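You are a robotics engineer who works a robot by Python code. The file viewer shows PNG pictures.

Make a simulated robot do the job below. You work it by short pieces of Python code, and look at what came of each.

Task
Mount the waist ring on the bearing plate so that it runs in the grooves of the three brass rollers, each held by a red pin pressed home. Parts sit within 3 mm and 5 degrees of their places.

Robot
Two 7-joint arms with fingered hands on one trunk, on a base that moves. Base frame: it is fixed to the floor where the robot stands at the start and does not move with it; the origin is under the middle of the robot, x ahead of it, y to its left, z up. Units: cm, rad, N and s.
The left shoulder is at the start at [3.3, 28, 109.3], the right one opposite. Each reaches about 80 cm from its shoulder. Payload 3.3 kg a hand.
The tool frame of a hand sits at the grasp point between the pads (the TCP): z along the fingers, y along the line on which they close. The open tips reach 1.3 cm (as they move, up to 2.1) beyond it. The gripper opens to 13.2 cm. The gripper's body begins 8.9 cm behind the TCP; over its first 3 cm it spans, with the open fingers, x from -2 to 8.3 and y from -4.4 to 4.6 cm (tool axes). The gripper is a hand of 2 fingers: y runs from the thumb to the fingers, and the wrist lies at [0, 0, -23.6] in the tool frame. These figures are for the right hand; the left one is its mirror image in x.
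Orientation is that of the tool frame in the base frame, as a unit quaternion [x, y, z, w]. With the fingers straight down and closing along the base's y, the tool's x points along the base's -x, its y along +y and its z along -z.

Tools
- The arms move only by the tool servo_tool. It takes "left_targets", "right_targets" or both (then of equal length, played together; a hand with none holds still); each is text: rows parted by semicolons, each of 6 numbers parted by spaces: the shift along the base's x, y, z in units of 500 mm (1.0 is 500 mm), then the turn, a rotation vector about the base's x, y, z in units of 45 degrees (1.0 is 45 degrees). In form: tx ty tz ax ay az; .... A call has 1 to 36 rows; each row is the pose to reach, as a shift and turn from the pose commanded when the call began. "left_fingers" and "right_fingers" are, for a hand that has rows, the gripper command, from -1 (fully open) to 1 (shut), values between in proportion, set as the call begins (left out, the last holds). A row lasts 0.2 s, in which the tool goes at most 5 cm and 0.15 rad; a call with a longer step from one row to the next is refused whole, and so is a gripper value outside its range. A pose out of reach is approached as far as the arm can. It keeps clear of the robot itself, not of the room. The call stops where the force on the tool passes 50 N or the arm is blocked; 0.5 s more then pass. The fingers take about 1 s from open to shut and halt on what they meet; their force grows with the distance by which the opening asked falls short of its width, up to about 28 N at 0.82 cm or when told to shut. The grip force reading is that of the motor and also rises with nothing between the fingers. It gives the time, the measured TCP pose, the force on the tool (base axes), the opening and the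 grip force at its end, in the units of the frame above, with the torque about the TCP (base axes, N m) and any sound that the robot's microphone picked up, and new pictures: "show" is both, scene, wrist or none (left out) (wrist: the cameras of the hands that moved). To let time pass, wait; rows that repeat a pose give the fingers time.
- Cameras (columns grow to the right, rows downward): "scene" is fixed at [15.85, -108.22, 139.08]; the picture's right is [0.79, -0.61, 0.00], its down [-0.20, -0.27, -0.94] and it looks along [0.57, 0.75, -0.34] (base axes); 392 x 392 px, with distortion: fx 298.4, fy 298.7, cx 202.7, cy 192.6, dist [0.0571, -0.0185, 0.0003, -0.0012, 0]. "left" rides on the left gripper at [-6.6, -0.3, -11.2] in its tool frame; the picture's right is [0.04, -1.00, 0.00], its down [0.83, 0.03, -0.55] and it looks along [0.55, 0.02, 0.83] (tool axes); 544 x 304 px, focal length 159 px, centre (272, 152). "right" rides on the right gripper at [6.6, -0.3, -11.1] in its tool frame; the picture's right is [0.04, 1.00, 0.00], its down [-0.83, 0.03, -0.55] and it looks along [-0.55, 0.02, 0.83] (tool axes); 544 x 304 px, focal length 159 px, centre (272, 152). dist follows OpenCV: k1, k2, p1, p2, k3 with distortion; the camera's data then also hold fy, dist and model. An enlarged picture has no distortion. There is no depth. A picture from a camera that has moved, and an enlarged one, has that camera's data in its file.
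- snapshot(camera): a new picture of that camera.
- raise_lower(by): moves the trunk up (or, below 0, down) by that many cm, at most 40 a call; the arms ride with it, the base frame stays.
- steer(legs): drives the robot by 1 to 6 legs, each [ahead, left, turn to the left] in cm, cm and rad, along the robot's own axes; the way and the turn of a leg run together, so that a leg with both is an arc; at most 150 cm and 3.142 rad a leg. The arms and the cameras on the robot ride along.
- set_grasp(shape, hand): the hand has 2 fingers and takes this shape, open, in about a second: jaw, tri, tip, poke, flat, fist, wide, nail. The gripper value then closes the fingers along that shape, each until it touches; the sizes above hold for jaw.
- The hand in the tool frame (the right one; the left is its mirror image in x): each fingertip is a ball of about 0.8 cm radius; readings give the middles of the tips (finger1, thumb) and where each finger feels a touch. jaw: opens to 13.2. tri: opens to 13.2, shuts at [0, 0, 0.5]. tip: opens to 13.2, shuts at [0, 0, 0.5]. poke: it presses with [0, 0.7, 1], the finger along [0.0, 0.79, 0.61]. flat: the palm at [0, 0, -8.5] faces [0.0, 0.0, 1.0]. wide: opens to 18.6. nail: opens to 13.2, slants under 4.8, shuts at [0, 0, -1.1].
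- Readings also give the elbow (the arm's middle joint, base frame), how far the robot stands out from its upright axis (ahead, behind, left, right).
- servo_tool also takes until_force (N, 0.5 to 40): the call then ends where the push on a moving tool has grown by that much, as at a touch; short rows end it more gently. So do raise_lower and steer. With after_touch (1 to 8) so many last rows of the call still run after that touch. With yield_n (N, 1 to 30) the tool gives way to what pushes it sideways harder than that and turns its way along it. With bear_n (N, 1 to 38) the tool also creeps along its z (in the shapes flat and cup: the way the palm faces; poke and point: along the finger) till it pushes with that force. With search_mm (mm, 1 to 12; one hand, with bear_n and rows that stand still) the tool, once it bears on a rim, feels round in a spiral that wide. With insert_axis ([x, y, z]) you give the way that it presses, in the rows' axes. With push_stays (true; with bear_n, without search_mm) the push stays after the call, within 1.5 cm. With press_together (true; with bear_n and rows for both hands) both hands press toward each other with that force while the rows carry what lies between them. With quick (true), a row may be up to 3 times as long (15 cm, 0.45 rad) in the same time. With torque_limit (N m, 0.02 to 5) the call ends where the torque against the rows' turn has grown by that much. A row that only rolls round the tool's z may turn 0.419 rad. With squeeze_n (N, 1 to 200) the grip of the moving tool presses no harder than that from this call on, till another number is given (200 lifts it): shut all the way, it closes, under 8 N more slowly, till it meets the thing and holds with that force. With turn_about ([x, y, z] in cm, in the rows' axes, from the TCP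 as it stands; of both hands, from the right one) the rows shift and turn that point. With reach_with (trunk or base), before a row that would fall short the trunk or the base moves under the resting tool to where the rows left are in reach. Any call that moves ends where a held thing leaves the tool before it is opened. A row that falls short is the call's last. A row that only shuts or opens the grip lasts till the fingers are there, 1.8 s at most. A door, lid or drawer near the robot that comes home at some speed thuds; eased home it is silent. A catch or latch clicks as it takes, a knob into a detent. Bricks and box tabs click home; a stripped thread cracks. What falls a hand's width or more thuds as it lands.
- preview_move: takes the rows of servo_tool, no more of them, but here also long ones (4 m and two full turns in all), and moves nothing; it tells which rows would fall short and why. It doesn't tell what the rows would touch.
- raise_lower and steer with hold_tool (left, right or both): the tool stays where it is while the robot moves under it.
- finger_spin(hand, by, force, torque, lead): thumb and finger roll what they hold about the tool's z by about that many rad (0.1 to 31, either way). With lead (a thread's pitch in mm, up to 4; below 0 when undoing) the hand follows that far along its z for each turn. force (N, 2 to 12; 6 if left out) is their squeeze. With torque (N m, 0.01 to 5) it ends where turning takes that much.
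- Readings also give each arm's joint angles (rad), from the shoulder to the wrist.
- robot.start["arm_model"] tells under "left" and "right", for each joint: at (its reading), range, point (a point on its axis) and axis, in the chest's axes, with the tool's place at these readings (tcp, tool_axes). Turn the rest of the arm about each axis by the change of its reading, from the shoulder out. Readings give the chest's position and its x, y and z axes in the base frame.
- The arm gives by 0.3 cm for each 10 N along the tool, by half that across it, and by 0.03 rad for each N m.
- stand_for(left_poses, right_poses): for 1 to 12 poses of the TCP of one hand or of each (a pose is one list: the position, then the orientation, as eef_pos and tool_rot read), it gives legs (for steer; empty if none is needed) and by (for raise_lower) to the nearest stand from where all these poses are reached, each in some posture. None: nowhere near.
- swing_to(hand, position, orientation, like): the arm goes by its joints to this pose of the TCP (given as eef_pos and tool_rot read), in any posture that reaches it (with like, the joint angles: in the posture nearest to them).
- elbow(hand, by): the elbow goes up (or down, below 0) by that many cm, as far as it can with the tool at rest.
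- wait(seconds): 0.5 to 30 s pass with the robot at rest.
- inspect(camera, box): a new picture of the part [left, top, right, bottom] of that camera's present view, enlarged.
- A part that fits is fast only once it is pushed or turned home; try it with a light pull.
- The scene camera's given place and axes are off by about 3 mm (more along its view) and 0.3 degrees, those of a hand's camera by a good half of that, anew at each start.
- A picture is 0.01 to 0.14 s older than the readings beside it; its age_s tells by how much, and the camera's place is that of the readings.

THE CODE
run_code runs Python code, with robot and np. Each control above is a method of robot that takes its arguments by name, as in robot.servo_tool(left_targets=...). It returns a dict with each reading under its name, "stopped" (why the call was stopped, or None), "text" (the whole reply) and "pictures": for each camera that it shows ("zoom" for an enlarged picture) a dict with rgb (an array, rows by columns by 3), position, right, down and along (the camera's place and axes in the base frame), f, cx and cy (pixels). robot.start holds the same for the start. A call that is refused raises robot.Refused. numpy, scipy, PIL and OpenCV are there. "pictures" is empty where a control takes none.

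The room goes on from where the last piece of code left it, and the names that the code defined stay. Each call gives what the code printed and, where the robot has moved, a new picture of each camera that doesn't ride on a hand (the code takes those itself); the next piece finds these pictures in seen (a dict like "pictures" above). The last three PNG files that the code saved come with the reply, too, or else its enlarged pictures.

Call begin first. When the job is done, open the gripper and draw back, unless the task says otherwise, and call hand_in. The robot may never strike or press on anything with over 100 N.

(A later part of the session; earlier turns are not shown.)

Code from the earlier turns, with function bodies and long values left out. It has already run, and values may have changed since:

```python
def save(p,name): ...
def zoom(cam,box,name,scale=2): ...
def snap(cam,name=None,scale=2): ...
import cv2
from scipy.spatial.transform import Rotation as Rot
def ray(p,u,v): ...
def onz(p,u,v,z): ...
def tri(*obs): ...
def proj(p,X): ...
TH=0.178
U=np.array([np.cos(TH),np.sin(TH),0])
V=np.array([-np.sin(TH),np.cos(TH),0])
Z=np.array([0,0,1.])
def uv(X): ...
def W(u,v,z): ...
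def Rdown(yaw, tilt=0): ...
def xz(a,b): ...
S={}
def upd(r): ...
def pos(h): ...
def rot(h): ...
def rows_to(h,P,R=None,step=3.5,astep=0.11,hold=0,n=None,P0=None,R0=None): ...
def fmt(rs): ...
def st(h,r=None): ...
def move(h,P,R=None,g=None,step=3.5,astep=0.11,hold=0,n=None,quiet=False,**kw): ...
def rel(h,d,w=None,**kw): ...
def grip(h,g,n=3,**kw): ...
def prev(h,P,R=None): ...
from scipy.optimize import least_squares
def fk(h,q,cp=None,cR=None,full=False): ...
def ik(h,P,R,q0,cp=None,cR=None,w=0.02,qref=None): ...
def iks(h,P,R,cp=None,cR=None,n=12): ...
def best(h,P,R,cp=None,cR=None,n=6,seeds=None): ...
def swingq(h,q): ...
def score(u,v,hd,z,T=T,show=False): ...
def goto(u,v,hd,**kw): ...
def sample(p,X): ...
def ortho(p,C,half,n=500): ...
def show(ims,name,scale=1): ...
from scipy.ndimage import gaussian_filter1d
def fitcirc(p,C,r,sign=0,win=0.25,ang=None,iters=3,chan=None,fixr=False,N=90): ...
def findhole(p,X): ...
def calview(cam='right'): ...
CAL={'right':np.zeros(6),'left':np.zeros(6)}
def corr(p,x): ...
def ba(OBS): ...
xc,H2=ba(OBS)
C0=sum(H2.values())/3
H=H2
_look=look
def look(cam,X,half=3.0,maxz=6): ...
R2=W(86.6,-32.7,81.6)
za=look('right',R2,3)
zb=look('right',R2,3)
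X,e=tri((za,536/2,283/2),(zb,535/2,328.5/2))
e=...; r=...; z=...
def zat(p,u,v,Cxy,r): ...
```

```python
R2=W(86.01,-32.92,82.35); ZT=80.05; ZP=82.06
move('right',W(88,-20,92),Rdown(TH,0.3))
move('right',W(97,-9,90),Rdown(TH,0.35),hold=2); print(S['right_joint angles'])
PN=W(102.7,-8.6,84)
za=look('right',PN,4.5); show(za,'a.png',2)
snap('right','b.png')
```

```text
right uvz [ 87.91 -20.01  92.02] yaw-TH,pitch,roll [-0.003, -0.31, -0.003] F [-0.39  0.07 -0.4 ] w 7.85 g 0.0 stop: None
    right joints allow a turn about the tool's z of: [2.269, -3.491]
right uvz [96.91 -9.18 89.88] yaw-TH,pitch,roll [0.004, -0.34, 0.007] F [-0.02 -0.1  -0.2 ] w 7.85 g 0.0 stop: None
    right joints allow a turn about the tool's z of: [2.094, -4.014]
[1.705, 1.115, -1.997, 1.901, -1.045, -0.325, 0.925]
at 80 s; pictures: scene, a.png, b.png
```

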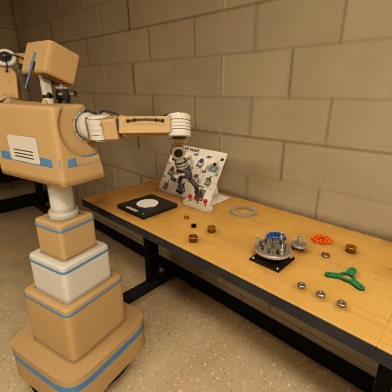

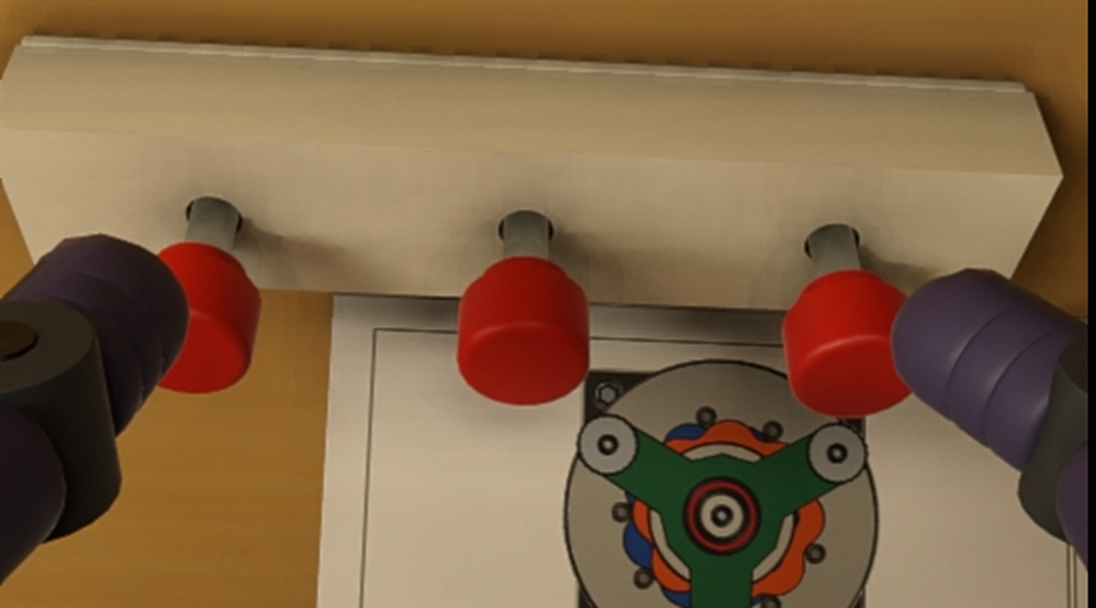

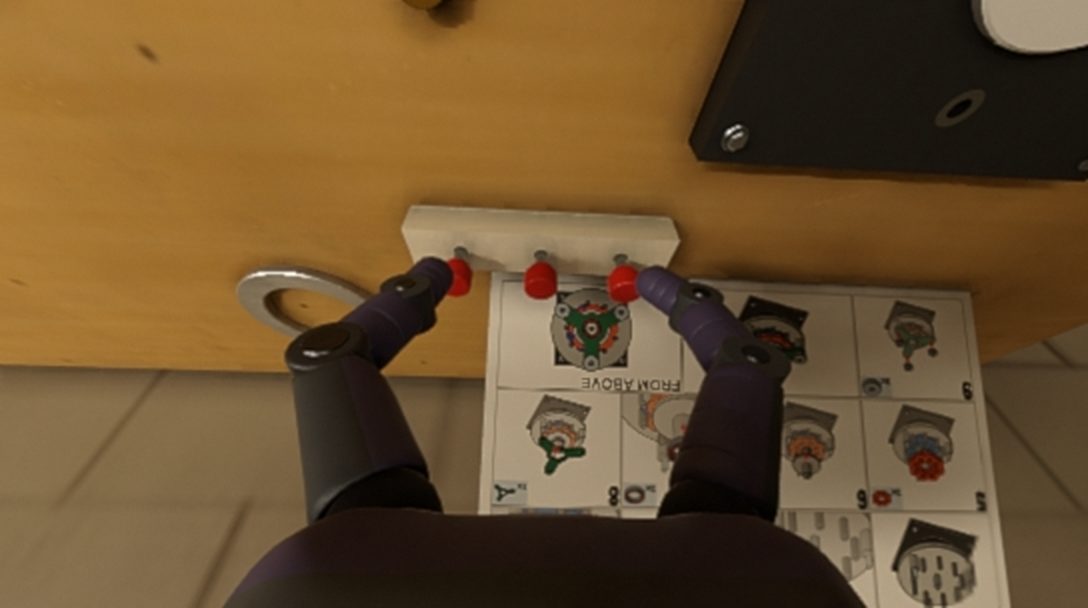

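```python
zpin_a=za
def gw(w): return float(np.clip(1-w/6.55,-1,1))
def fine(h,P,R,tol=0.04,it=3,**kw):
    for i in range(it):
        if np.linalg.norm(pos(h)-P)<tol and (R*rot(h).inv()).magnitude()<0.006: break
        r=move(h,P,R,n=2,hold=1,quiet=True,**kw)
        if r['stopped']: break
    st(h)
move('right',W(90,-22,92),Rdown(TH),g=gw(5.6))
move('right',np.r_[R2[:2],86],Rdown(TH),hold=1)
fine('right',np.r_[R2[:2],86],Rdown(TH))
def fitroller(z,X,ang=None):
    c,r,e,_=fitcirc(z,X,0.52,0,0.1); 
    return c,r,e
za=look('right',R2,3); c,r,e=fitroller(za,R2); print(uv(c),r,e)
c,r,e,_=fitcirc(za,R2-[0,0,0.1],1.88,0,0.12,ang=np.linspace(-100,100,60)); print(uv(c),r,e)
move('right',np.r_[R2[:2],82.0],Rdown(TH),step=1,until_force=4)
fine('right',np.r_[R2[:2],81.85],Rdown(TH)); print(S['right_fingertips'])
show(look('right',R2,4),'a.png',2)
```

```text
right uvz [ 90.19 -22.01  91.97] yaw-TH,pitch,roll [-0.004, -0.001, 0.006] F [ 0.08 -0.12  0.1 ] w 5.6 g 0.0 stop: None
    right joints allow a turn about the tool's z of: [2.443, -3.491]
right uvz [ 85.81 -32.85  86.15] yaw-TH,pitch,roll [0.004, -0.006, -0.003] F [0.26 0.87 0.7 ] w 5.63 g 0.0 stop: None
    right joints allow a turn about the tool's z of: [2.793, -3.142]
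right uvz [ 86.01 -32.96  85.95] yaw-TH,pitch,roll [-0.004, -0.002, -0.0] F [-0.65 -0.8  -0.2 ] w 5.63 g 0.0 stop: None
[ 86.09 -32.99  82.35] 0.5039371391300316 0.010956766622923109
[ 86.08 -32.96  82.25] 1.8361310340960417 0.008046341064977702
right uvz [ 86.09 -32.96  82.04] yaw-TH,pitch,roll [0.006, 0.0, 0.0] F [-0.05  0.31 -0.2 ] w 5.63 g 0.0 stop: None
    right joints allow a turn about the tool's z of: [2.967, -3.142]
right uvz [ 85.91 -32.93  81.9 ] yaw-TH,pitch,roll [0.006, -0.002, -0.004] F [-0.19 -1.08 -0.8 ] w 5.63 g 0.1 stop: None
[[0.08, 3.63, 0.52], [-0.03, -3.67, 0.51]]
at 90 s; pictures: scene, a.png
```

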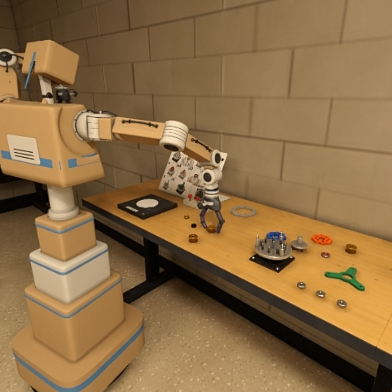

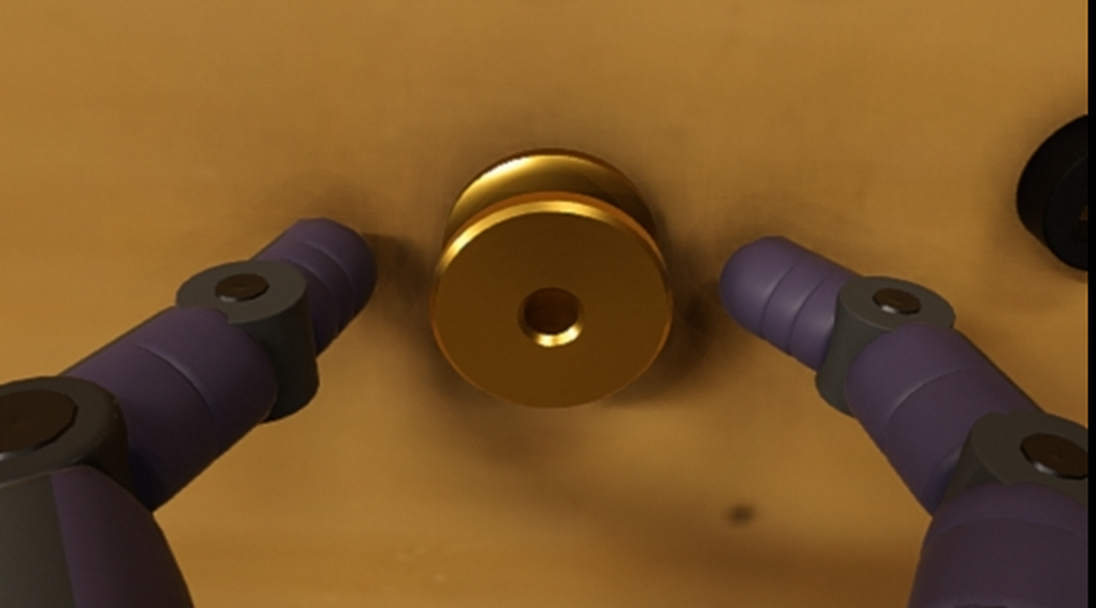

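```python
def intool(h,X): return rot(h).inv().apply(np.array(X)-pos(h))
def fromtool(h,x): return rot(h).apply(x)+pos(h)
def draw(z,pts=(),circles=(),scale=2):
    im=cv2.resize(z['rgb'],None,fx=scale,fy=scale,interpolation=cv2.INTER_CUBIC)
    for X in pts:
        q=proj(z,X)[0]*scale; cv2.drawMarker(im,(int(round(q[0])),int(round(q[1]))),(0,255,0),cv2.MARKER_CROSS,12,1)
    for X,r in circles:
        a=np.linspace(0,2*np.pi,48); q=proj(z,np.array(X)+r*(np.cos(a)[:,None]*U+np.sin(a)[:,None]*V))*scale
        for x,y in q: cv2.circle(im,(int(round(x)),int(round(y))),1,(0,255,255),-1)
    return im
z=look('right',R2,4)
c,r,e,_=fitcirc(z,R2,1.82,0,0.12,ang=np.linspace(-80,80,60)); print(uv(c),r,e,intool('right',c))
c2,r,e=fitroller(z,R2); print(uv(c2),r,e,intool('right',c2))
im=draw(z,[fromtool('right',t) for t in S['right_fingertips']],[(c2,0.52),(c2,1.8),(c2-[0,0,2.3],1.9)])
for t in S['right_fingertips']:
    X=fromtool('right',t); q=proj(z,X)[0]*2; cv2.circle(im,(int(q[0]),int(q[1])),int(2*0.8*z['f']/((X-z['position'])@z['along'])),(255,0,0),1)
show(im,'a.png')
```

```text
[ 86.1  -32.93  82.35] 1.890393895379881 0.008481205413709891 [-0.19 -0.   -0.45]
[ 86.08 -32.93  82.35] 0.43804253029618667 0.01161353425569514 [-0.17 -0.   -0.45]
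at 90 s; pictures: a.png
```

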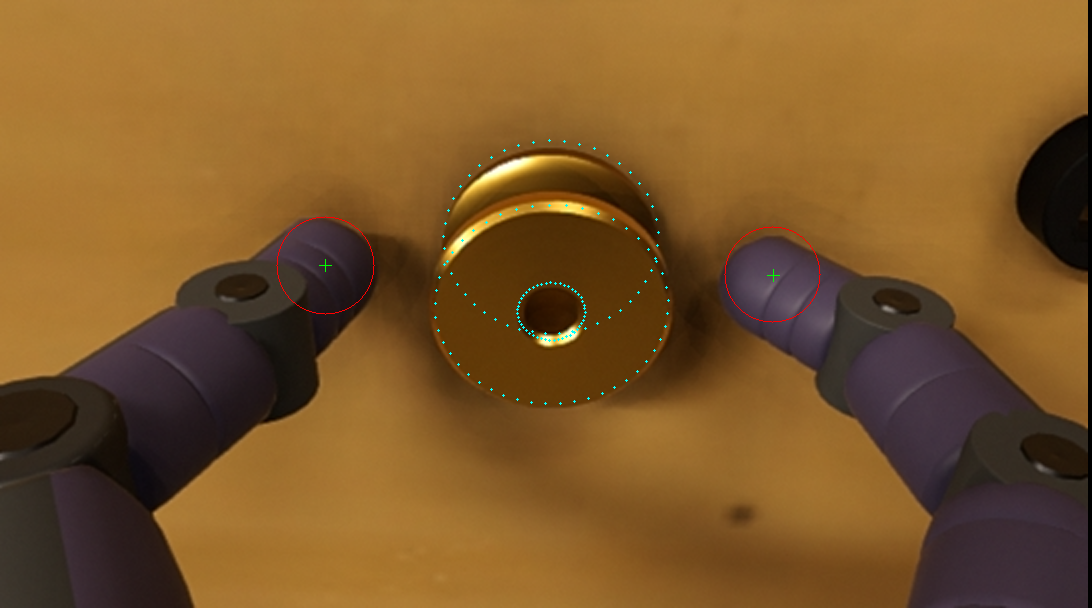

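```python
rel('right',[0.17,0,0],n=2,hold=1)
r=grip('right',1,n=6,squeeze_n=10); print(S['right_fingertips'])
za=look('right',R2,4)
r=rel('right',[0,0,3],step=0.8,hold=2); print(S['right_fingertips'])
zb=look('right',fromtool('right',[0,0,0]),4)
show(za,'a.png',2); show(zb,'b.png',2)
zoom('scene',[185,195,237,247],'c.png')
```

```text
right uvz [ 86.16 -32.75  81.8 ] yaw-TH,pitch,roll [0.006, -0.002, -0.004] F [ 0.14  0.79 -0.2 ] w 5.63 g 0.0 stop: None
    right joints allow a turn about the tool's z of: [2.967, -3.142]
right uvz [ 86.2  -32.78  81.76] yaw-TH,pitch,roll [0.006, -0.002, -0.004] F [ 0.14 -0.33 -0.6 ] w 2.74 g 10.7 stop: None
    right_touch: [[-0.06, 2.0, 0.19], [0.17, -1.76, -0.15]]
    right joints allow a turn about the tool's z of: [2.967, -3.142]
[[0.06, 2.07, 0.55], [-0.01, -1.94, 0.43]]
right uvz [ 86.19 -32.92  84.76] yaw-TH,pitch,roll [0.006, -0.002, -0.004] F [-0.07 -0.39 -1.5 ] w 2.74 g 9.8 stop: None
    right_touch: [[-0.08, 1.98, 0.22], [0.1, -1.69, -0.08]]
    right joints allow a turn about the tool's z of: [2.967, -3.142]
[[0.06, 2.07, 0.55], [-0.01, -1.94, 0.43]]
at 94 s; pictures: scene, a.png, b.png, c.png
```

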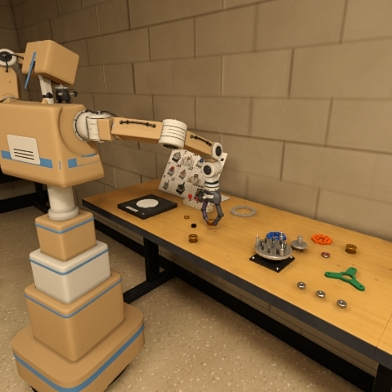

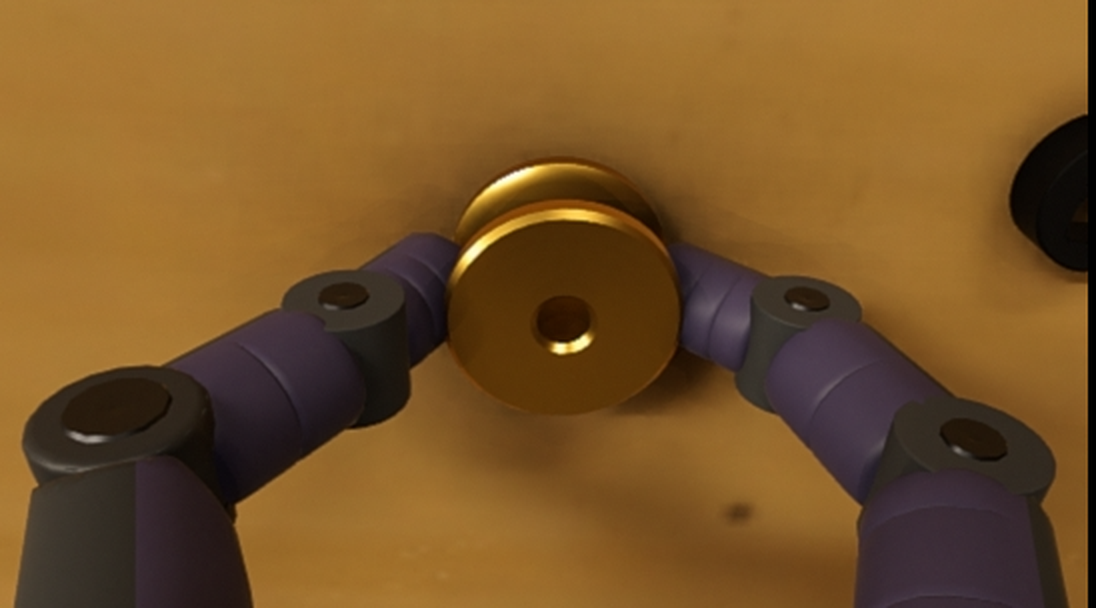

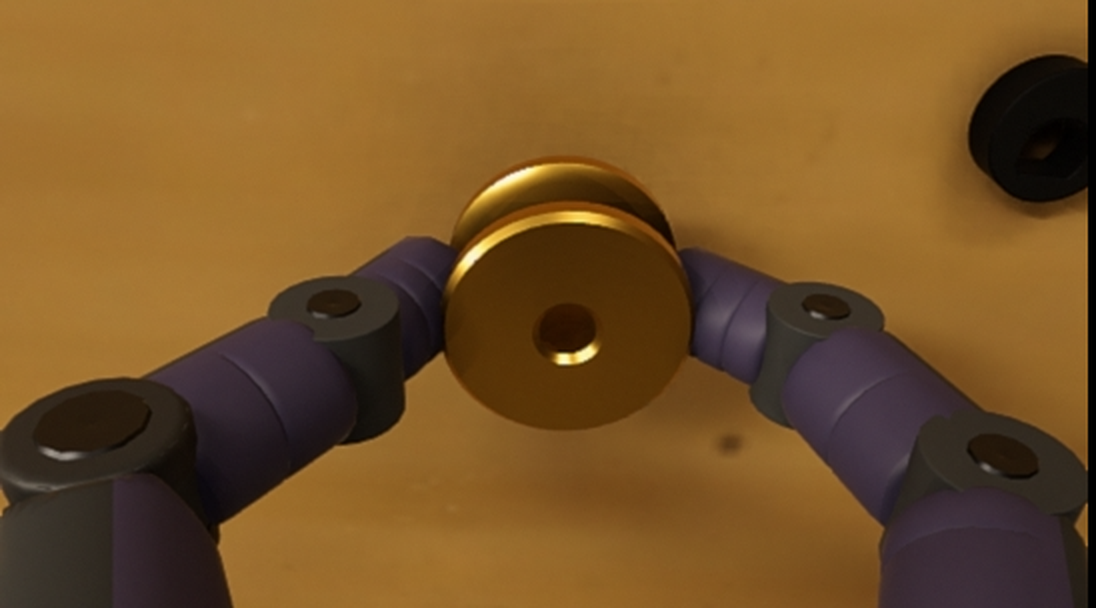

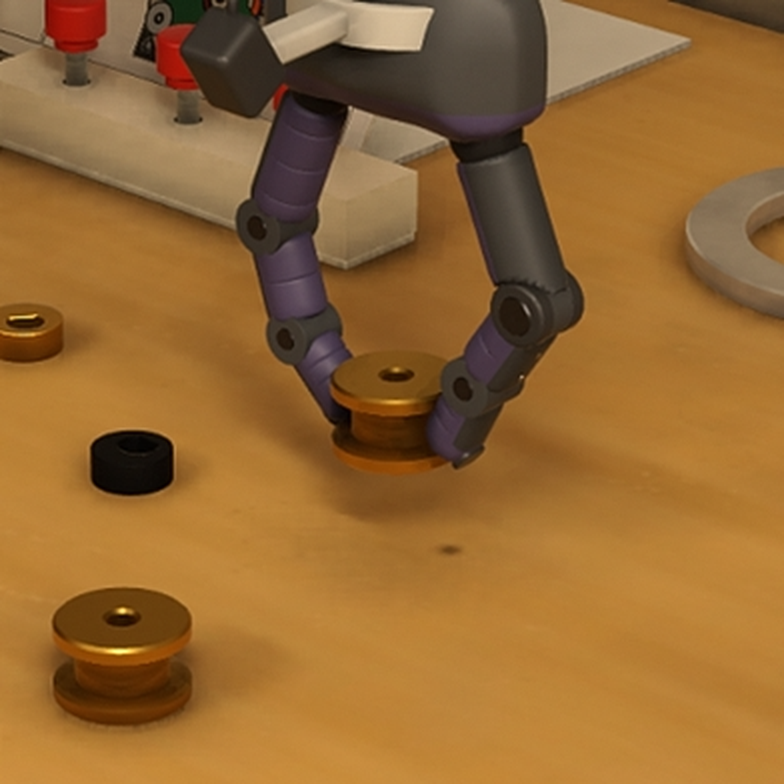

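```python
def edgepts(z,C,r,ang,win,sign=0,A=None):
    a=np.radians(ang); e1,e2=(U,V) if A is None else A
    D=np.cos(a)[:,None]*e1+np.sin(a)[:,None]*e2
    s=np.linspace(-win,win,61); X=C+D[:,None,:]*(r+s)[None,:,None]
    im=sample(z,X).astype(float); d=np.linalg.norm(gaussian_filter1d(im,2.0,axis=1,order=1),axis=2)
    k=d[:,2:-2].argmax(1)+2
    return C+D*(r+s[k])[:,None]
# rectified view of the held roller's top
Xt=fromtool('right',[0,0.1,-0.6])
o=ortho(zb,Xt,2.5,800)
for rr in (0.43,0.53,1.8,1.9): cv2.circle(o,(400,400),int(rr*160),(0,255,0),1)
show(o,'a.png')
YA=-0.65
move('right',W(84,-15,90),Rdown(TH))
move('right',np.r_[H['A'][:2],88],Rdown(TH+YA),hold=1); print(S['right_joint angles'])
snap('right','b.png')
```

```text
right uvz [ 83.88 -14.85  89.98] yaw-TH,pitch,roll [-0.004, -0.002, -0.0] F [-0.45 -0.22 -1.8 ] w 2.72 g 9.5 stop: None
    right_touch: [[-0.1, 2.02, 0.27], [0.12, -1.75, -0.1]]
    right joints allow a turn about the tool's z of: [2.094, -3.84]
right uvz [80.71 16.62 88.03] yaw-TH,pitch,roll [-0.642, 0.003, 0.005] F [-0.29 -0.46 -1.6 ] w 2.66 g 9.7 stop: None
    right_touch: [[-0.11, 1.95, 0.28], [0.1, -1.67, -0.1]]
    right joints allow a turn about the tool's z of: [0.524, -5.76]
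[1.635, 0.25, -1.92, 1.967, -1.234, -0.087, 2.539]
at 99 s; pictures: scene, a.png, b.png
```

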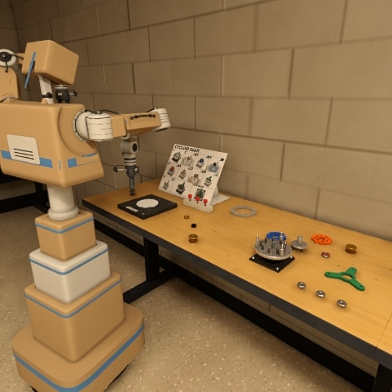

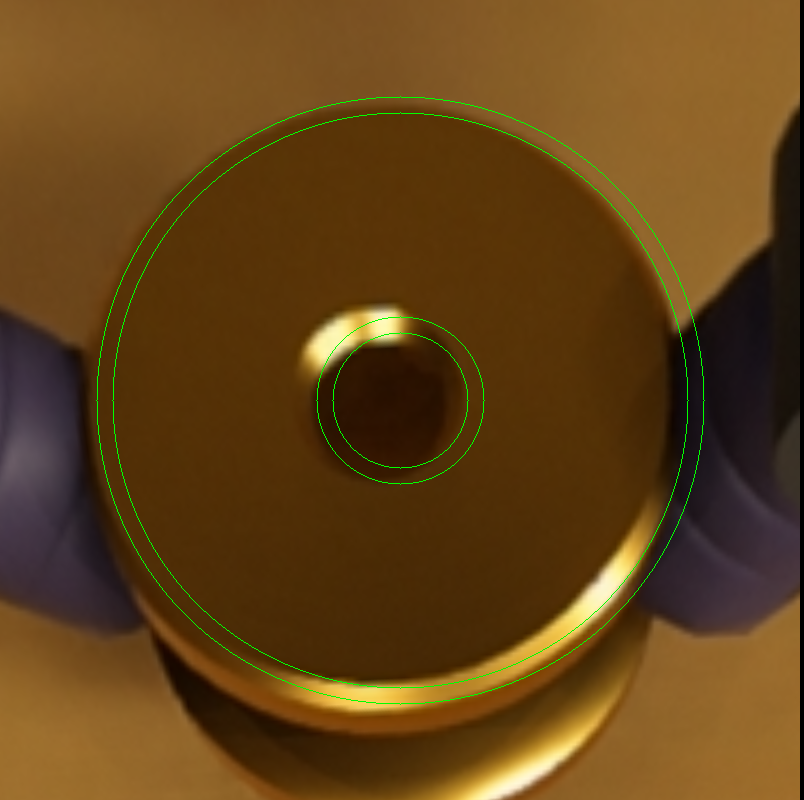

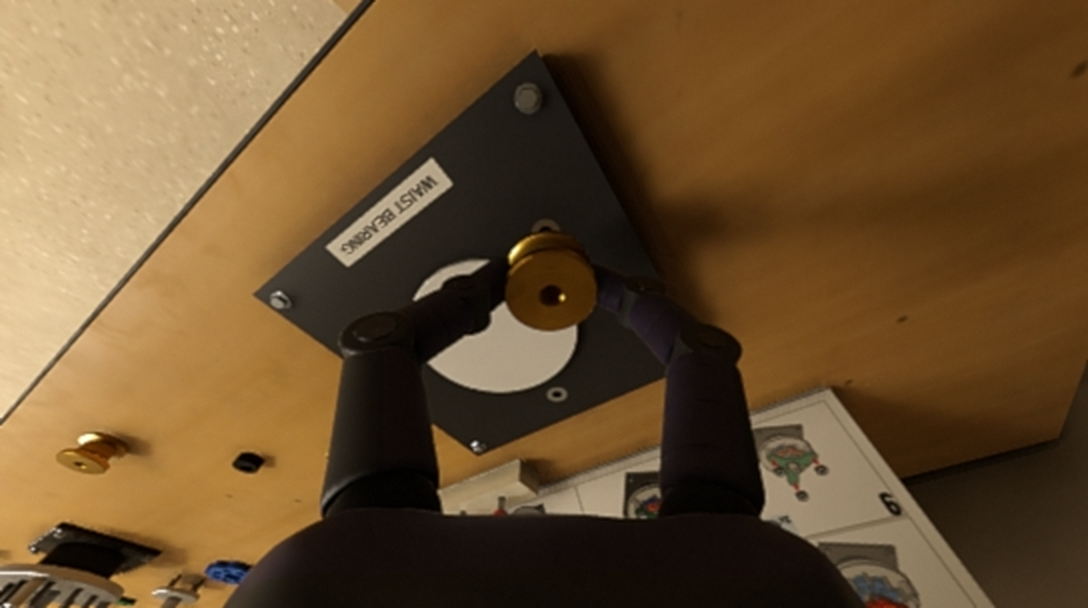

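```python
from scipy.ndimage import map_coordinates, gaussian_filter
from scipy.optimize import minimize
def rollerfit(z,X,free_z=False,search=0.4):
    """centre of the roller's top face, from its edges"""
    im=np.log(z['rgb'].astype(np.float32)+12)
    def grads(s):
        return (np.stack([gaussian_filter(im[...,c],s,order=(0,1)) for c in range(3)]),np.stack([gaussian_filter(im[...,c],s,order=(1,0)) for c in range(3)]))
    d=(np.array(z['position'])-X); a0=np.arctan2(d@V,d@U)
    full=np.linspace(0,2*np.pi,90,endpoint=False); near=a0+np.linspace(-1.2,1.2,30)
    edges=[(1.8,0,full),(0.52,0,full[::3]),(1.9,-0.1,near),(1.9,-0.47,near)]
    P=np.concatenate([r*(np.cos(a)[:,None]*U+np.sin(a)[:,None]*V)+h*Z for r,h,a in edges])
    T=np.concatenate([(-np.sin(a)[:,None]*U+np.cos(a)[:,None]*V) for r,h,a in edges])
    def sc(C,G):
        q=proj(z,C+P); t=proj(z,C+P+0.01*T)-q; n=np.c_[t[:,1],-t[:,0]]; n/=np.linalg.norm(n,axis=1)[:,None]
        co=[q[:,1]-0.5,q[:,0]-0.5]
        g=np.sqrt(sum((map_coordinates(G[0][c],co,order=1)*n[:,0]+map_coordinates(G[1][c],co,order=1)*n[:,1])**2 for c in range(3)))
        return np.mean(np.sqrt(g+1e-4))
    G=grads(1.2); gs=np.arange(-search,search+1e-6,0.04)
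    s,a,b=max((sc(X+a*U+b*V,G),a,b) for a in gs for b in gs)
    G=grads(0.8); r=d/np.linalg.norm(d)
    f=lambda x:-sc(X+x[0]*U+x[1]*V+(x[2]*r if free_z else 0),G)
    x0=np.array([a,b,0.]); o=minimize(f,x0,method='Nelder-Mead',options=dict(initial_simplex=np.r_[[x0],x0+np.diag([.03,.03,.1])],xatol=1e-3,fatol=1e-6))
    return X+o.x[0]*U+o.x[1]*V+(o.x[2]*r if free_z else 0)
def rshow(z,C,extra=(),name='a.png'):
    show(draw(z,[C]+list(extra),[(C,1.8),(C,0.52),(C-[0,0,2.3],1.85)]),name)
RA=Rdown(TH+YA)
z=look('right',fromtool('right',[0,0,0]),3); C=rollerfit(z,fromtool('right',[0,0.2,-0.6]),True); off=intool('right',C); print('in tool',off)
P=H['A']+[0,0,2.3+0.5]-RA.apply(off)
move('right',P,RA,step=1.0,hold=1); fine('right',P,RA)
z=look('right',fromtool('right',[0,0,0]),3); C=rollerfit(z,fromtool('right',off),True); print(intool('right',C),'err',uv(C-H['A']))
rshow(z,C,[H['A']])
```

```text
in tool [ 0.    0.35 -0.61]
right uvz [80.77 16.65 84.42] yaw-TH,pitch,roll [-0.65, -0.004, 0.001] F [-0.38  0.17 -1.8 ] w 2.66 g 9.8 stop: None
    right_touch: [[-0.08, 1.93, 0.3], [0.08, -1.7, -0.01]]
    right joints allow a turn about the tool's z of: [0.524, -5.585]
right uvz [80.62 16.74 84.3 ] yaw-TH,pitch,roll [-0.652, -0.007, 0.004] F [-0.16  0.23 -0.2 ] w 2.55 g 9.5 stop: None
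[-0.03  0.12 -0.68] err [-0.01 -0.03  2.91]
at 103 s; pictures: scene, a.png
```

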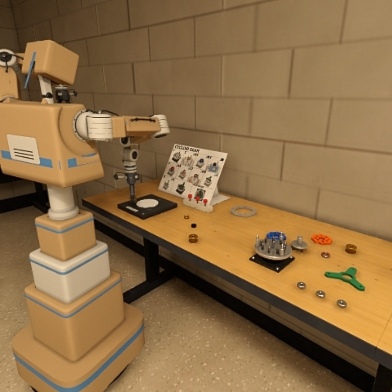

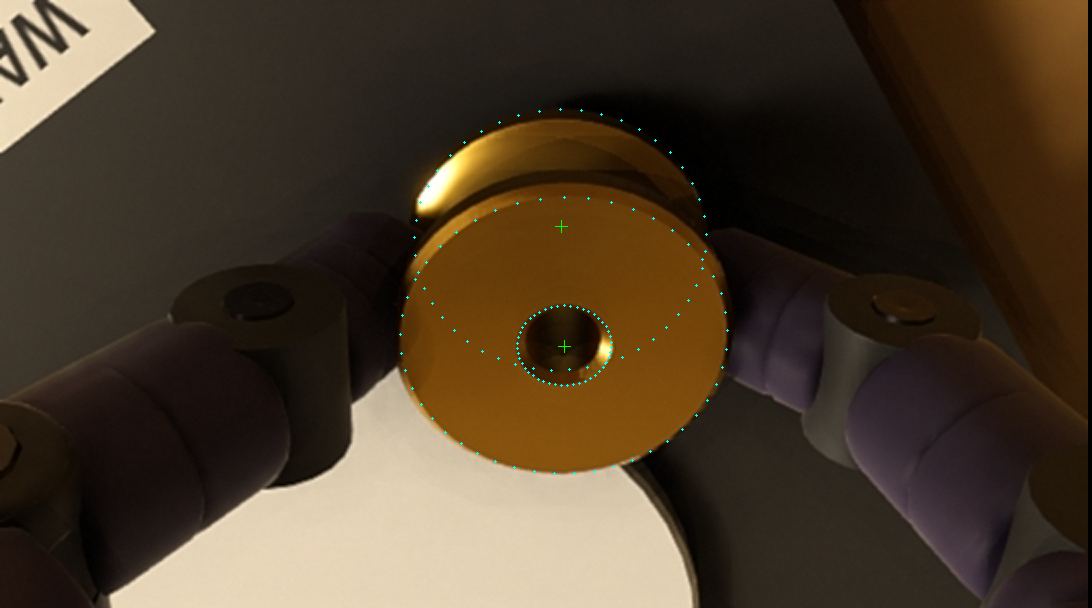

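```python
r=rel('right',[0,0,-0.9],n=9,until_force=3); print(S['right_fingertips'])
r=upd(robot.wait(seconds=0.5)); st('right',r)
z=look('right',fromtool('right',[0,0,0]),3); C=rollerfit(z,fromtool('right',[0,0.1,-0.65]),True); print(intool('right',C),'err',uv(C-H['A']))
C=rollerfit(z,np.r_[C[:2],ZP+2.3]); print(intool('right',C),'err',uv(C-H['A']))
rshow(z,C,[H['A']])
```

```text
right uvz [80.47 16.62 83.81] yaw-TH,pitch,roll [-0.652, -0.007, 0.004] F [ 0.05 -0.31  0.4 ] w 2.55 g 10.0 stop: stopped in row 6 (right hand): the force on the tool changed by as much as was asked; the commanded pose now lies on the row's line, as far along as the tool got
    right_touch: [[-0.15, 1.9, 0.61], [0.14, -1.75, 0.03]]
    right joints allow a turn about the tool's z of: [0.524, -5.585]
    stopped in row 6 (right hand): the force on the tool changed by as much as was asked; the commanded pose now lies on the row's line, as far along as the tool got
[[0.06, 2.07, 0.55], [-0.05, -2.02, 0.51]]
right uvz [80.47 16.62 83.81] yaw-TH,pitch,roll [-0.652, -0.007, 0.004] F [-1.11  0.61  1.  ] w 2.55 g 9.2 stop: None
    right_touch: [[0.03, 1.86, 0.6], [0.13, -1.72, -0.04]]
[-0.07  0.28 -0.6 ] err [-0.03 -0.04  2.35]
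[-0.09  0.28 -0.55] err [-0.01 -0.06  2.3 ]
at 105 s; pictures: scene, a.png
```

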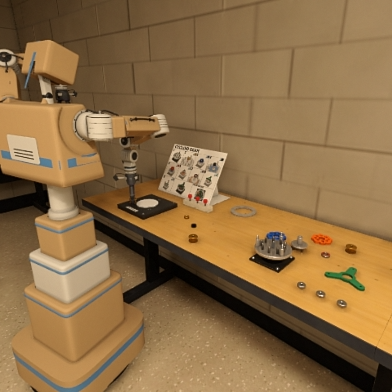

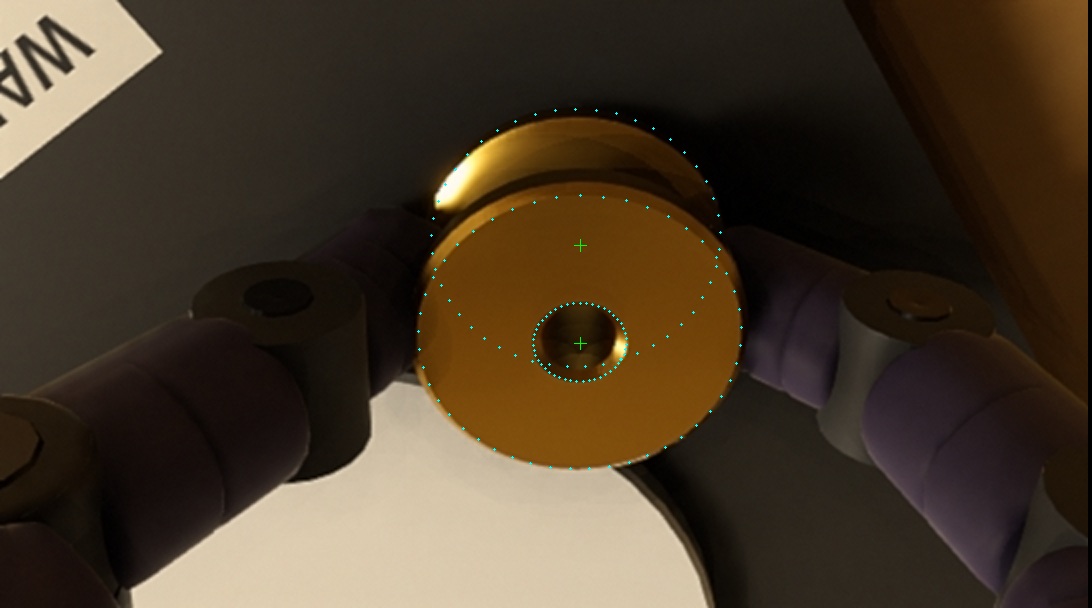

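```python
r=grip('right',gw(3.1),n=4); 
r=grip('right',gw(5.0),n=4); print(S['right_fingertips'])
z=look('right',C,3); C=rollerfit(z,C); print('err',uv(C-H['A']))
rel('right',[0,0,3.5],step=1.0)
def above(X,yaw,h=3.5):
    R=Rdown(TH+yaw); P=np.array(X)-R.apply([6.6,-0.3,0]); P[2]=X[2]+h; return P,R
P,R=above(C,-0.3); move('right',P,R,g=gw(9),hold=2)
z=look('right',C,2); print(uv(z['position']-C)); C=rollerfit(z,C); print('err',uv(C-H['A']))
rshow(z,C,[H['A']])
o=ortho(z,H['A'],0.8,500); show([o,np.clip(o.astype(float)*4,0,255).astype(np.uint8)],'b.png')
for k in 'BC':
    z=look('right',H[k],1.6); c,r,e,m=findhole(z,H[k]); print(k,uv(c-H[k]),r,e,m)
```

```text
right uvz [80.65 16.52 83.79] yaw-TH,pitch,roll [-0.652, -0.007, 0.004] F [ 0.25  0.26 -0.1 ] w 3.12 g 0.1 stop: None
    right_touch: [[-0.06, 2.04, 0.59], -]
    right joints allow a turn about the tool's z of: [0.524, -5.585]
right uvz [80.64 16.52 83.79] yaw-TH,pitch,roll [-0.652, -0.007, 0.004] F [ 0.64 -0.42  0.1 ] w 5.06 g 0.0 stop: None
    right joints allow a turn about the tool's z of: [0.524, -5.585]
[[-0.01, 3.35, 0.45], [-0.05, -3.31, 0.53]]
err [-0.12 -0.11  2.3 ]
right uvz [80.57 16.57 87.35] yaw-TH,pitch,roll [-0.652, -0.007, 0.004] F [0.38 0.44 0.4 ] w 5.06 g 0.0 stop: None
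    right joints allow a turn about the tool's z of: [0.524, -5.76]
right uvz [86.96 15.12 87.87] yaw-TH,pitch,roll [-0.304, 0.008, -0.003] F [ 0.34 -0.37 -0.8 ] w 8.83 g 0.0 stop: None
    right joints allow a turn about the tool's z of: [1.047, -5.061]
[-0.18  0.13 14.71]
err [-0.14  0.02  2.3 ]
B [-0.18  0.18  0.  ] 0.7935214401482761 0.002265638821899396 0.9639831185340881
C [-0.27  0.12  0.  ] 0.7950950047718066 0.003199977089620276 0.9693757891654968
at 110 s; pictures: scene, a.png, b.png
```

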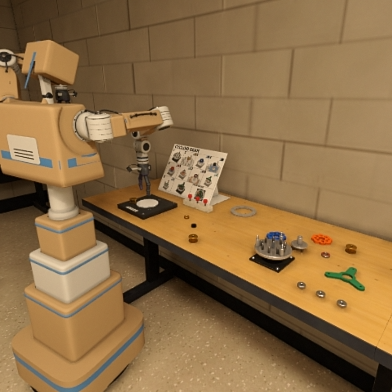

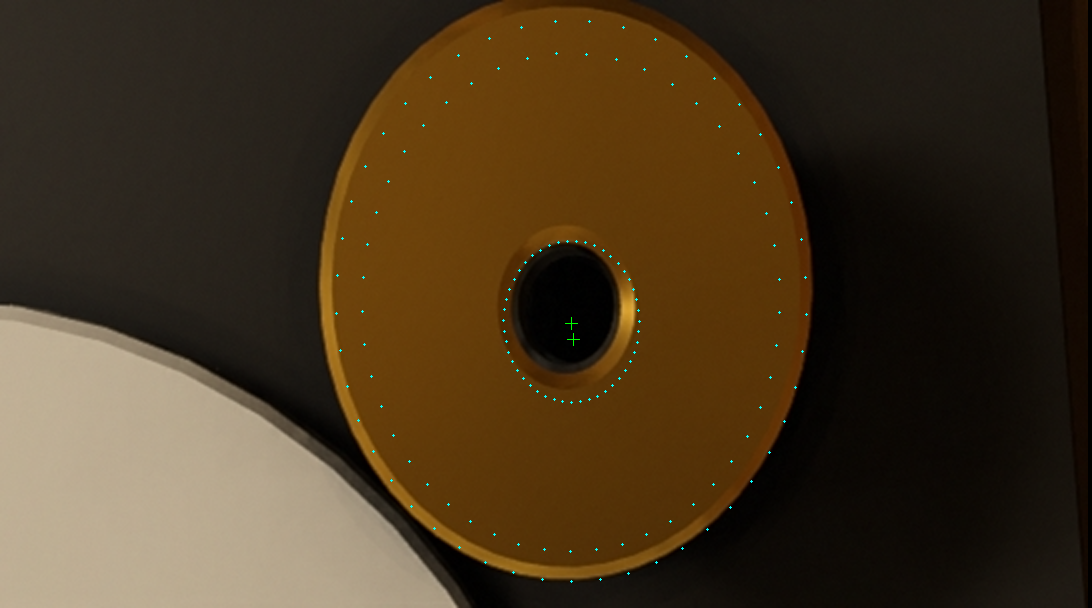

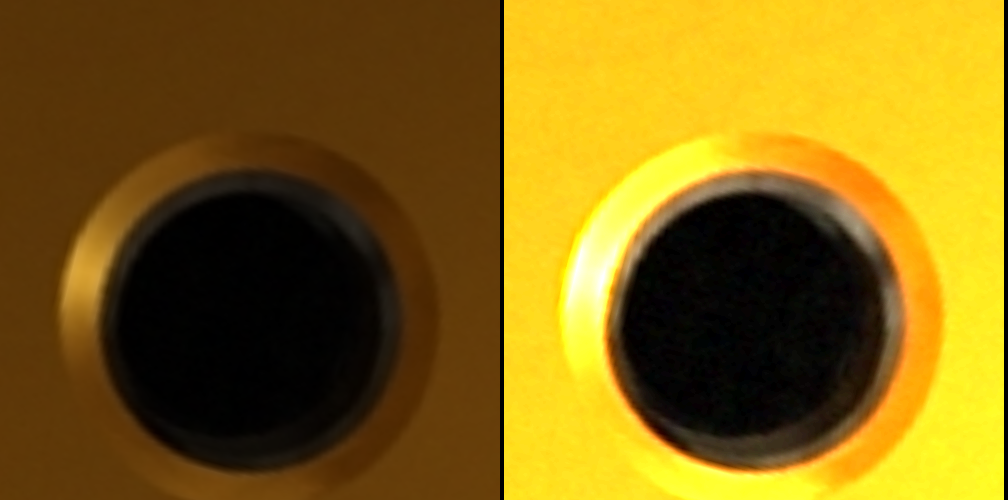

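```python
def probe():
    r=robot.snapshot(camera='right'); p=r['pictures']['right']
    out=[]
    for k in 'BC':
        z=look('right',H[k],1.6); c,rr,e,m=findhole(z,H[k]); out.append(uv(c-H[k])[:2])
    A=Rot.from_matrix(np.array([p['right'],p['down'],p['along']]).T)
    print('tcp',uv(pos('right')),'cam',uv(p['position']),'cam in tool',intool('right',p['position']),(rot('right').inv()*A).as_rotvec().round(4).tolist(),'holes',out, S['robot x, y, heading'])
probe()
upd(robot.wait(seconds=1)); probe()
for d in ([0,0,1],[0,0,-1],[1,0,0],[-1,0,0],[0,1,0],[0,-1,0]):
    rel('right',d,n=2,hold=2,quiet=True); probe()
```

```text
tcp [86.96 15.12 87.87] cam [80.66 16.92 98.93] cam in tool [  6.64  -0.2  -11.01] [-0.4688, -0.4452, 1.4832] holes [array([-0.18,  0.18]), array([-0.27,  0.12])] [42.68, 31.64, 0.379]
tcp [86.94 15.12 87.86] cam [80.64 16.94 98.92] cam in tool [  6.64  -0.2  -11.01] [-0.4691, -0.4451, 1.4821] holes [array([-0.17,  0.19]), array([-0.27,  0.12])] [42.68, 31.64, 0.379]
tcp [86.9  15.07 88.87] cam [ 80.72  16.85 100.06] cam in tool [  6.52  -0.19 -11.14] [-0.4668, -0.4461, 1.4831] holes [array([-0.09, -0.04]), array([-0.07, -0.03])] [42.68, 31.64, 0.379]
tcp [87.05 15.16 87.84] cam [80.69 16.96 99.  ] cam in tool [  6.7   -0.22 -11.11] [-0.4663, -0.4448, 1.4819] holes [array([-0.16,  0.08]), array([-0.22,  0.07])] [42.68, 31.64, 0.379]
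tcp [88.04 15.22 87.79] cam [81.82 16.91 99.15] cam in tool [  6.53  -0.29 -11.31] [-0.4682, -0.4455, 1.4818] holes [array([ 0.02, -0.03]), array([0.08, 0.  ])] [42.68, 31.64, 0.379]
tcp [87.15 15.11 87.65] cam [80.75 16.89 99.01] cam in tool [  6.73  -0.26 -11.31] [-0.4695, -0.4439, 1.4819] holes [array([-0.03,  0.08]), array([-0.04,  0.08])] [42.68, 31.64, 0.379]
tcp [87.01 16.15 87.87] cam [80.6  17.84 99.04] cam in tool [  6.71  -0.35 -11.12] [-0.4694, -0.4456, 1.4805] holes [array([-0.05,  0.04]), array([-0.08,  0.03])] [42.68, 31.64, 0.379]
tcp [86.92 15.15 87.69] cam [80.69 16.84 98.91] cam in tool [  6.54  -0.29 -11.17] [-0.4698, -0.4444, 1.4813] holes [array([0.01, 0.09]), array([-0.07,  0.05])] [42.68, 31.64, 0.379]
at 117 s; pictures: scene, 333_zoom.png, 337_zoom.png, 339_zoom.png
```

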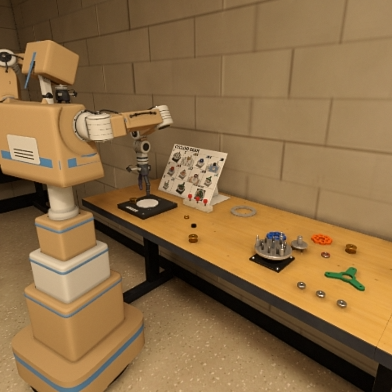

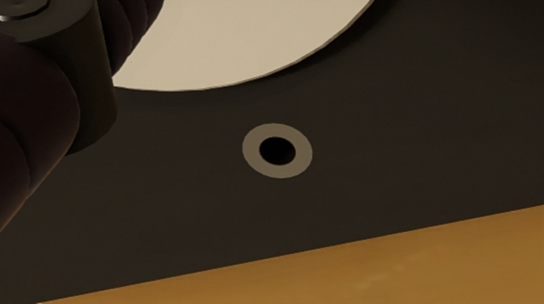

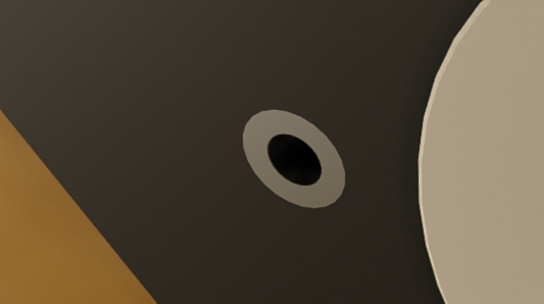

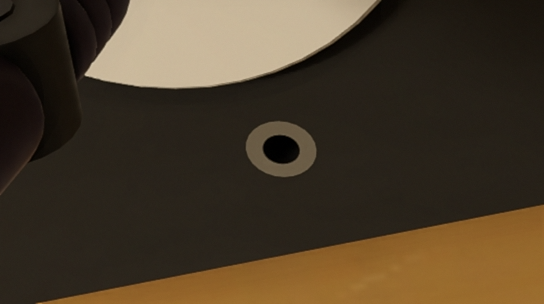

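```python
def rollerfit(z,X,free_z=False,search=0.4):
    im=np.log(z['rgb'].astype(np.float32)+12)
    def grads(s):
        return (np.stack([gaussian_filter(im[...,c],s,order=(0,1)) for c in range(3)]),np.stack([gaussian_filter(im[...,c],s,order=(1,0)) for c in range(3)]))
    d=(np.array(z['position'])-X); a0=np.arctan2(d@V,d@U); steep=np.hypot(d[0],d[1])/d[2]<0.3
    full=np.linspace(0,2*np.pi,90,endpoint=False); near=a0+np.linspace(-1.2,1.2,30)
    edges=[(1.8,0,full),(0.52,0,full[::2]),(0.42,-0.1,full[::2])]+([(1.9,-0.1,full)] if steep else [(1.9,-0.1,near),(1.9,-0.47,near)])
    P=np.concatenate([r*(np.cos(a)[:,None]*U+np.sin(a)[:,None]*V)+h*Z for r,h,a in edges])
    T=np.concatenate([(-np.sin(a)[:,None]*U+np.cos(a)[:,None]*V) for r,h,a in edges])
    def sc(C,G):
        q=proj(z,C+P); t=proj(z,C+P+0.01*T)-q; n=np.c_[t[:,1],-t[:,0]]; n/=np.linalg.norm(n,axis=1)[:,None]
        co=[q[:,1]-0.5,q[:,0]-0.5]
        g=np.sqrt(sum((map_coordinates(G[0][c],co,order=1)*n[:,0]+map_coordinates(G[1][c],co,order=1)*n[:,1])**2 for c in range(3)))
        return np.mean(np.sqrt(g+1e-4))
    G=grads(1.5); gs=np.arange(-search,search+1e-6,0.03)
    cand=sorted(((sc(X+a*U+b*V,G),a,b) for a in gs for b in gs),reverse=True)[:4]
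    G=grads(0.8); r=d/np.linalg.norm(d)
    f=lambda x:-sc(X+x[0]*U+x[1]*V+(x[2]*r if free_z else 0),G)
    os=[]
    for s,a,b in cand:
        x0=np.array([a,b,0.]); os.append(minimize(f,x0,method='Nelder-Mead',options=dict(initial_simplex=np.r_[[x0],x0+np.diag([.03,.03,.1])],xatol=1e-3,fatol=1e-6)))
    o=min(os,key=lambda o:o.fun)
    return X+o.x[0]*U+o.x[1]*V+(o.x[2]*r if free_z else 0)
def refine(cam,pts,edges=()):
    """pts: (zoom, pixel, world point). gives the correction of the camera's pose for this rest"""
    def f(x):
        r=[]
        for z,px,X in pts: r+=list((proj(corr(z,x),X)[0]-px)/0.5)
        for z,px,Cc,rad in edges:
            q=corr(z,x); r+=[(np.linalg.norm(onz(q,u,v,Cc[2])-Cc)-rad)/0.04 for u,v in px]
        return np.r_[r,x/[0.07,0.07,0.07,0.0015,0.0015,0.0015]]
    o=least_squares(f,np.zeros(6),x_scale=[.1,.1,.1,.002,.002,.002],loss='soft_l1'); return o.x
def holepts(keys,cam='right'):
    pts=[]
    for k in keys:
        z=look(cam,H[k],1.6); c,rr,e,m=findhole(z,H[k])
        if m>0.85 and e<0.012: pts.append((z,proj(z,c)[0],H[k]))
        else: print('hole',k,'not seen',m,e)
    return pts
x=refine('right',holepts('BC')); print(x.round(4).tolist())
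z=corr(look('right',H['A']+[0,0,2.3],2.3),x); C=rollerfit(z,H['A']+[0,0,2.3],True); print(uv(C-H['A']),uv(z['position']-C))
C=rollerfit(z,H['A']+[0,0,2.3]); print(uv(C-H['A']))
rshow(z,C,[H['A']])
o=ortho(z,H['A'],0.8,500); show([o,np.clip(o.astype(float)*6,0,255).astype(np.uint8)],'b.png')
zp=corr(look('right',C0+[0,0,0.7],7),x)
for zz in (82.66,82.76,82.86):
    c,r,e,_=fitcirc(zp,np.r_[C0[:2],zz],5.5,-1,0.3); print(zz,uv(c-C0),r,e)
```

```text
[-0.0073, 0.0453, -0.0882, -0.0003, -0.0003, -0.0001]
[-0.07 -0.07  2.35] [-0.22  0.01 14.73]
[-0.07 -0.07  2.3 ]
82.66 [-0.03 -0.    0.6 ] 5.5282521752754175 0.021206914355493822
82.76 [-0.06  0.04  0.7 ] 5.489474727297821 0.02011097360823033
82.86 [-0.08  0.08  0.8 ] 5.460807104135049 0.020663915568986724
at 117 s; pictures: a.png, b.png
```

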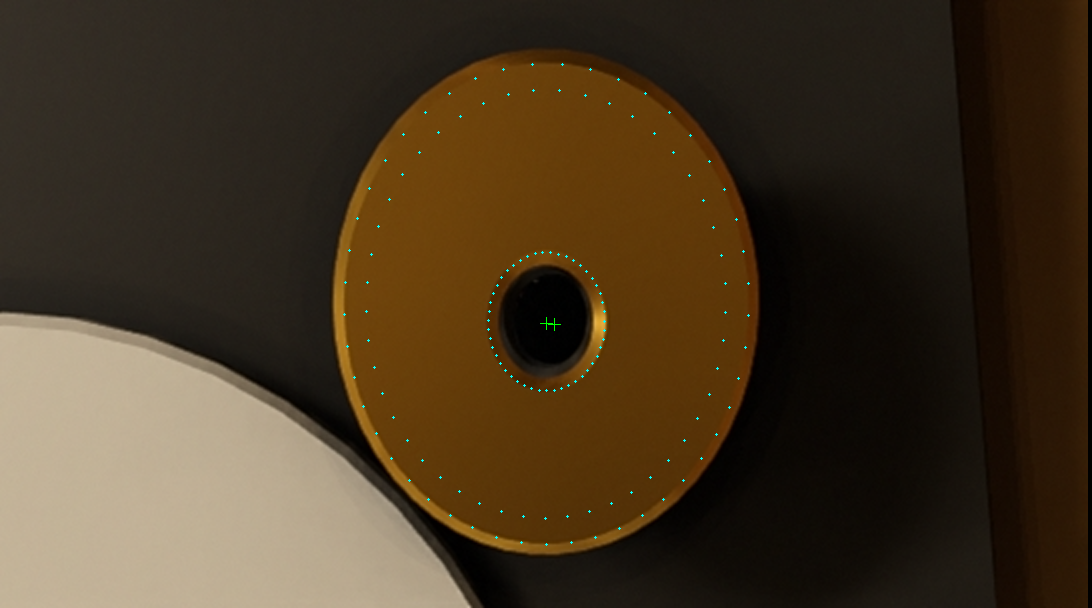

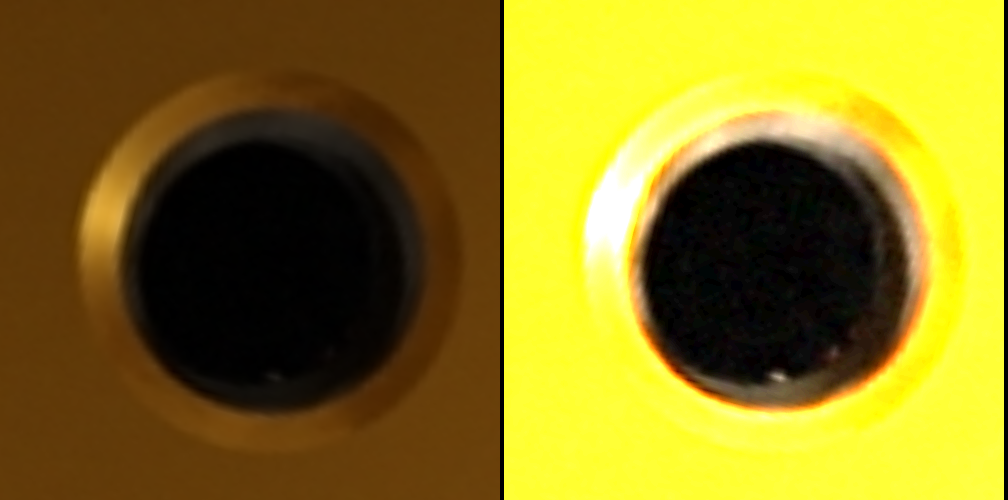

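```python
RC={'A':C.copy()}
EST={}
def reset(h): EST[h]=[pos(h),rot(h),1]
for h in ('left','right'): reset(h)
def mv(h,P=None,R=None,d=None,g=None,step=3.5,astep=0.11,hold=1,n=None,quiet=False,filt=True,**kw):
    """move by dead reckoning from the filtered commanded pose"""
    P0,R0,k=EST[h]
    if d is not None: P=P0+W(*d)
    if P is None: P=P0
    if R is None: R=R0
    a={h+'_targets':fmt(rows_to(h,P,R,step,astep,hold,n,P0,R0))}
    if g is not None: a[h+'_fingers']=g
    r=upd(robot.servo_tool(**a,**kw))
    if r['stopped'] or np.linalg.norm(pos(h)-P)>0.5 or 'bear_n' in kw: reset(h)
    elif filt:
        k=min(k+1,6); EST[h]=[P+(pos(h)-P)/k,Rot.from_rotvec((rot(h)*R.inv()).as_rotvec()/k)*R,k]
    else: EST[h]=[np.array(P,float),R,k]
    if not quiet or r['stopped'] or 'out of reach' in r['text']: st(h,r)
    return r
def st(h,r=None):
    R=rot(h); e=(R*Rot.from_quat([0,1,0,0]).inv()).as_euler('ZYX')
    f=np.array(S[h+'_contact_force'])
    print(h,'uvz',uv(pos(h)),'ypr',np.round([e[0]-TH,e[1],e[2]],3).tolist(),'F',uv(f).round(1),'w',S[h+'_width'],'g',S[h+'_grasp_force'])
    if r is not None:
        std=('time_s','left_','right_','trunk travel','robot x','stands out','chest ')
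        for l in r['text'].split('\n'):
            if 'joints allow' in l: continue
            if not l.startswith(std) or 'touch' in l: print('   ',l)
R0=Rdown(TH)
mv('right',W(95,0,92),R0,g=gw(3.6))
mv('right',W(102.5,-3,91),R0,hold=2); print(S['right_joint angles'])
zb=look('right',W(102.6,-5,85),4.5); show(zb,'a.png',2)
snap('right','b.png')
```

```text
right uvz [95.16 -0.03 92.17] ypr [0.006, -0.004, -0.0] F [-1.  -0.3 -0.2] w 3.59 g 0.1
right uvz [102.52  -2.97  91.17] ypr [0.006, -0.002, -0.0] F [ 0.4 -0.9  0.5] w 3.59 g 0.1
[1.777, 0.539, -2.208, 1.133, -1.134, 0.368, 0.824]
at 121 s; pictures: scene, a.png, b.png
```

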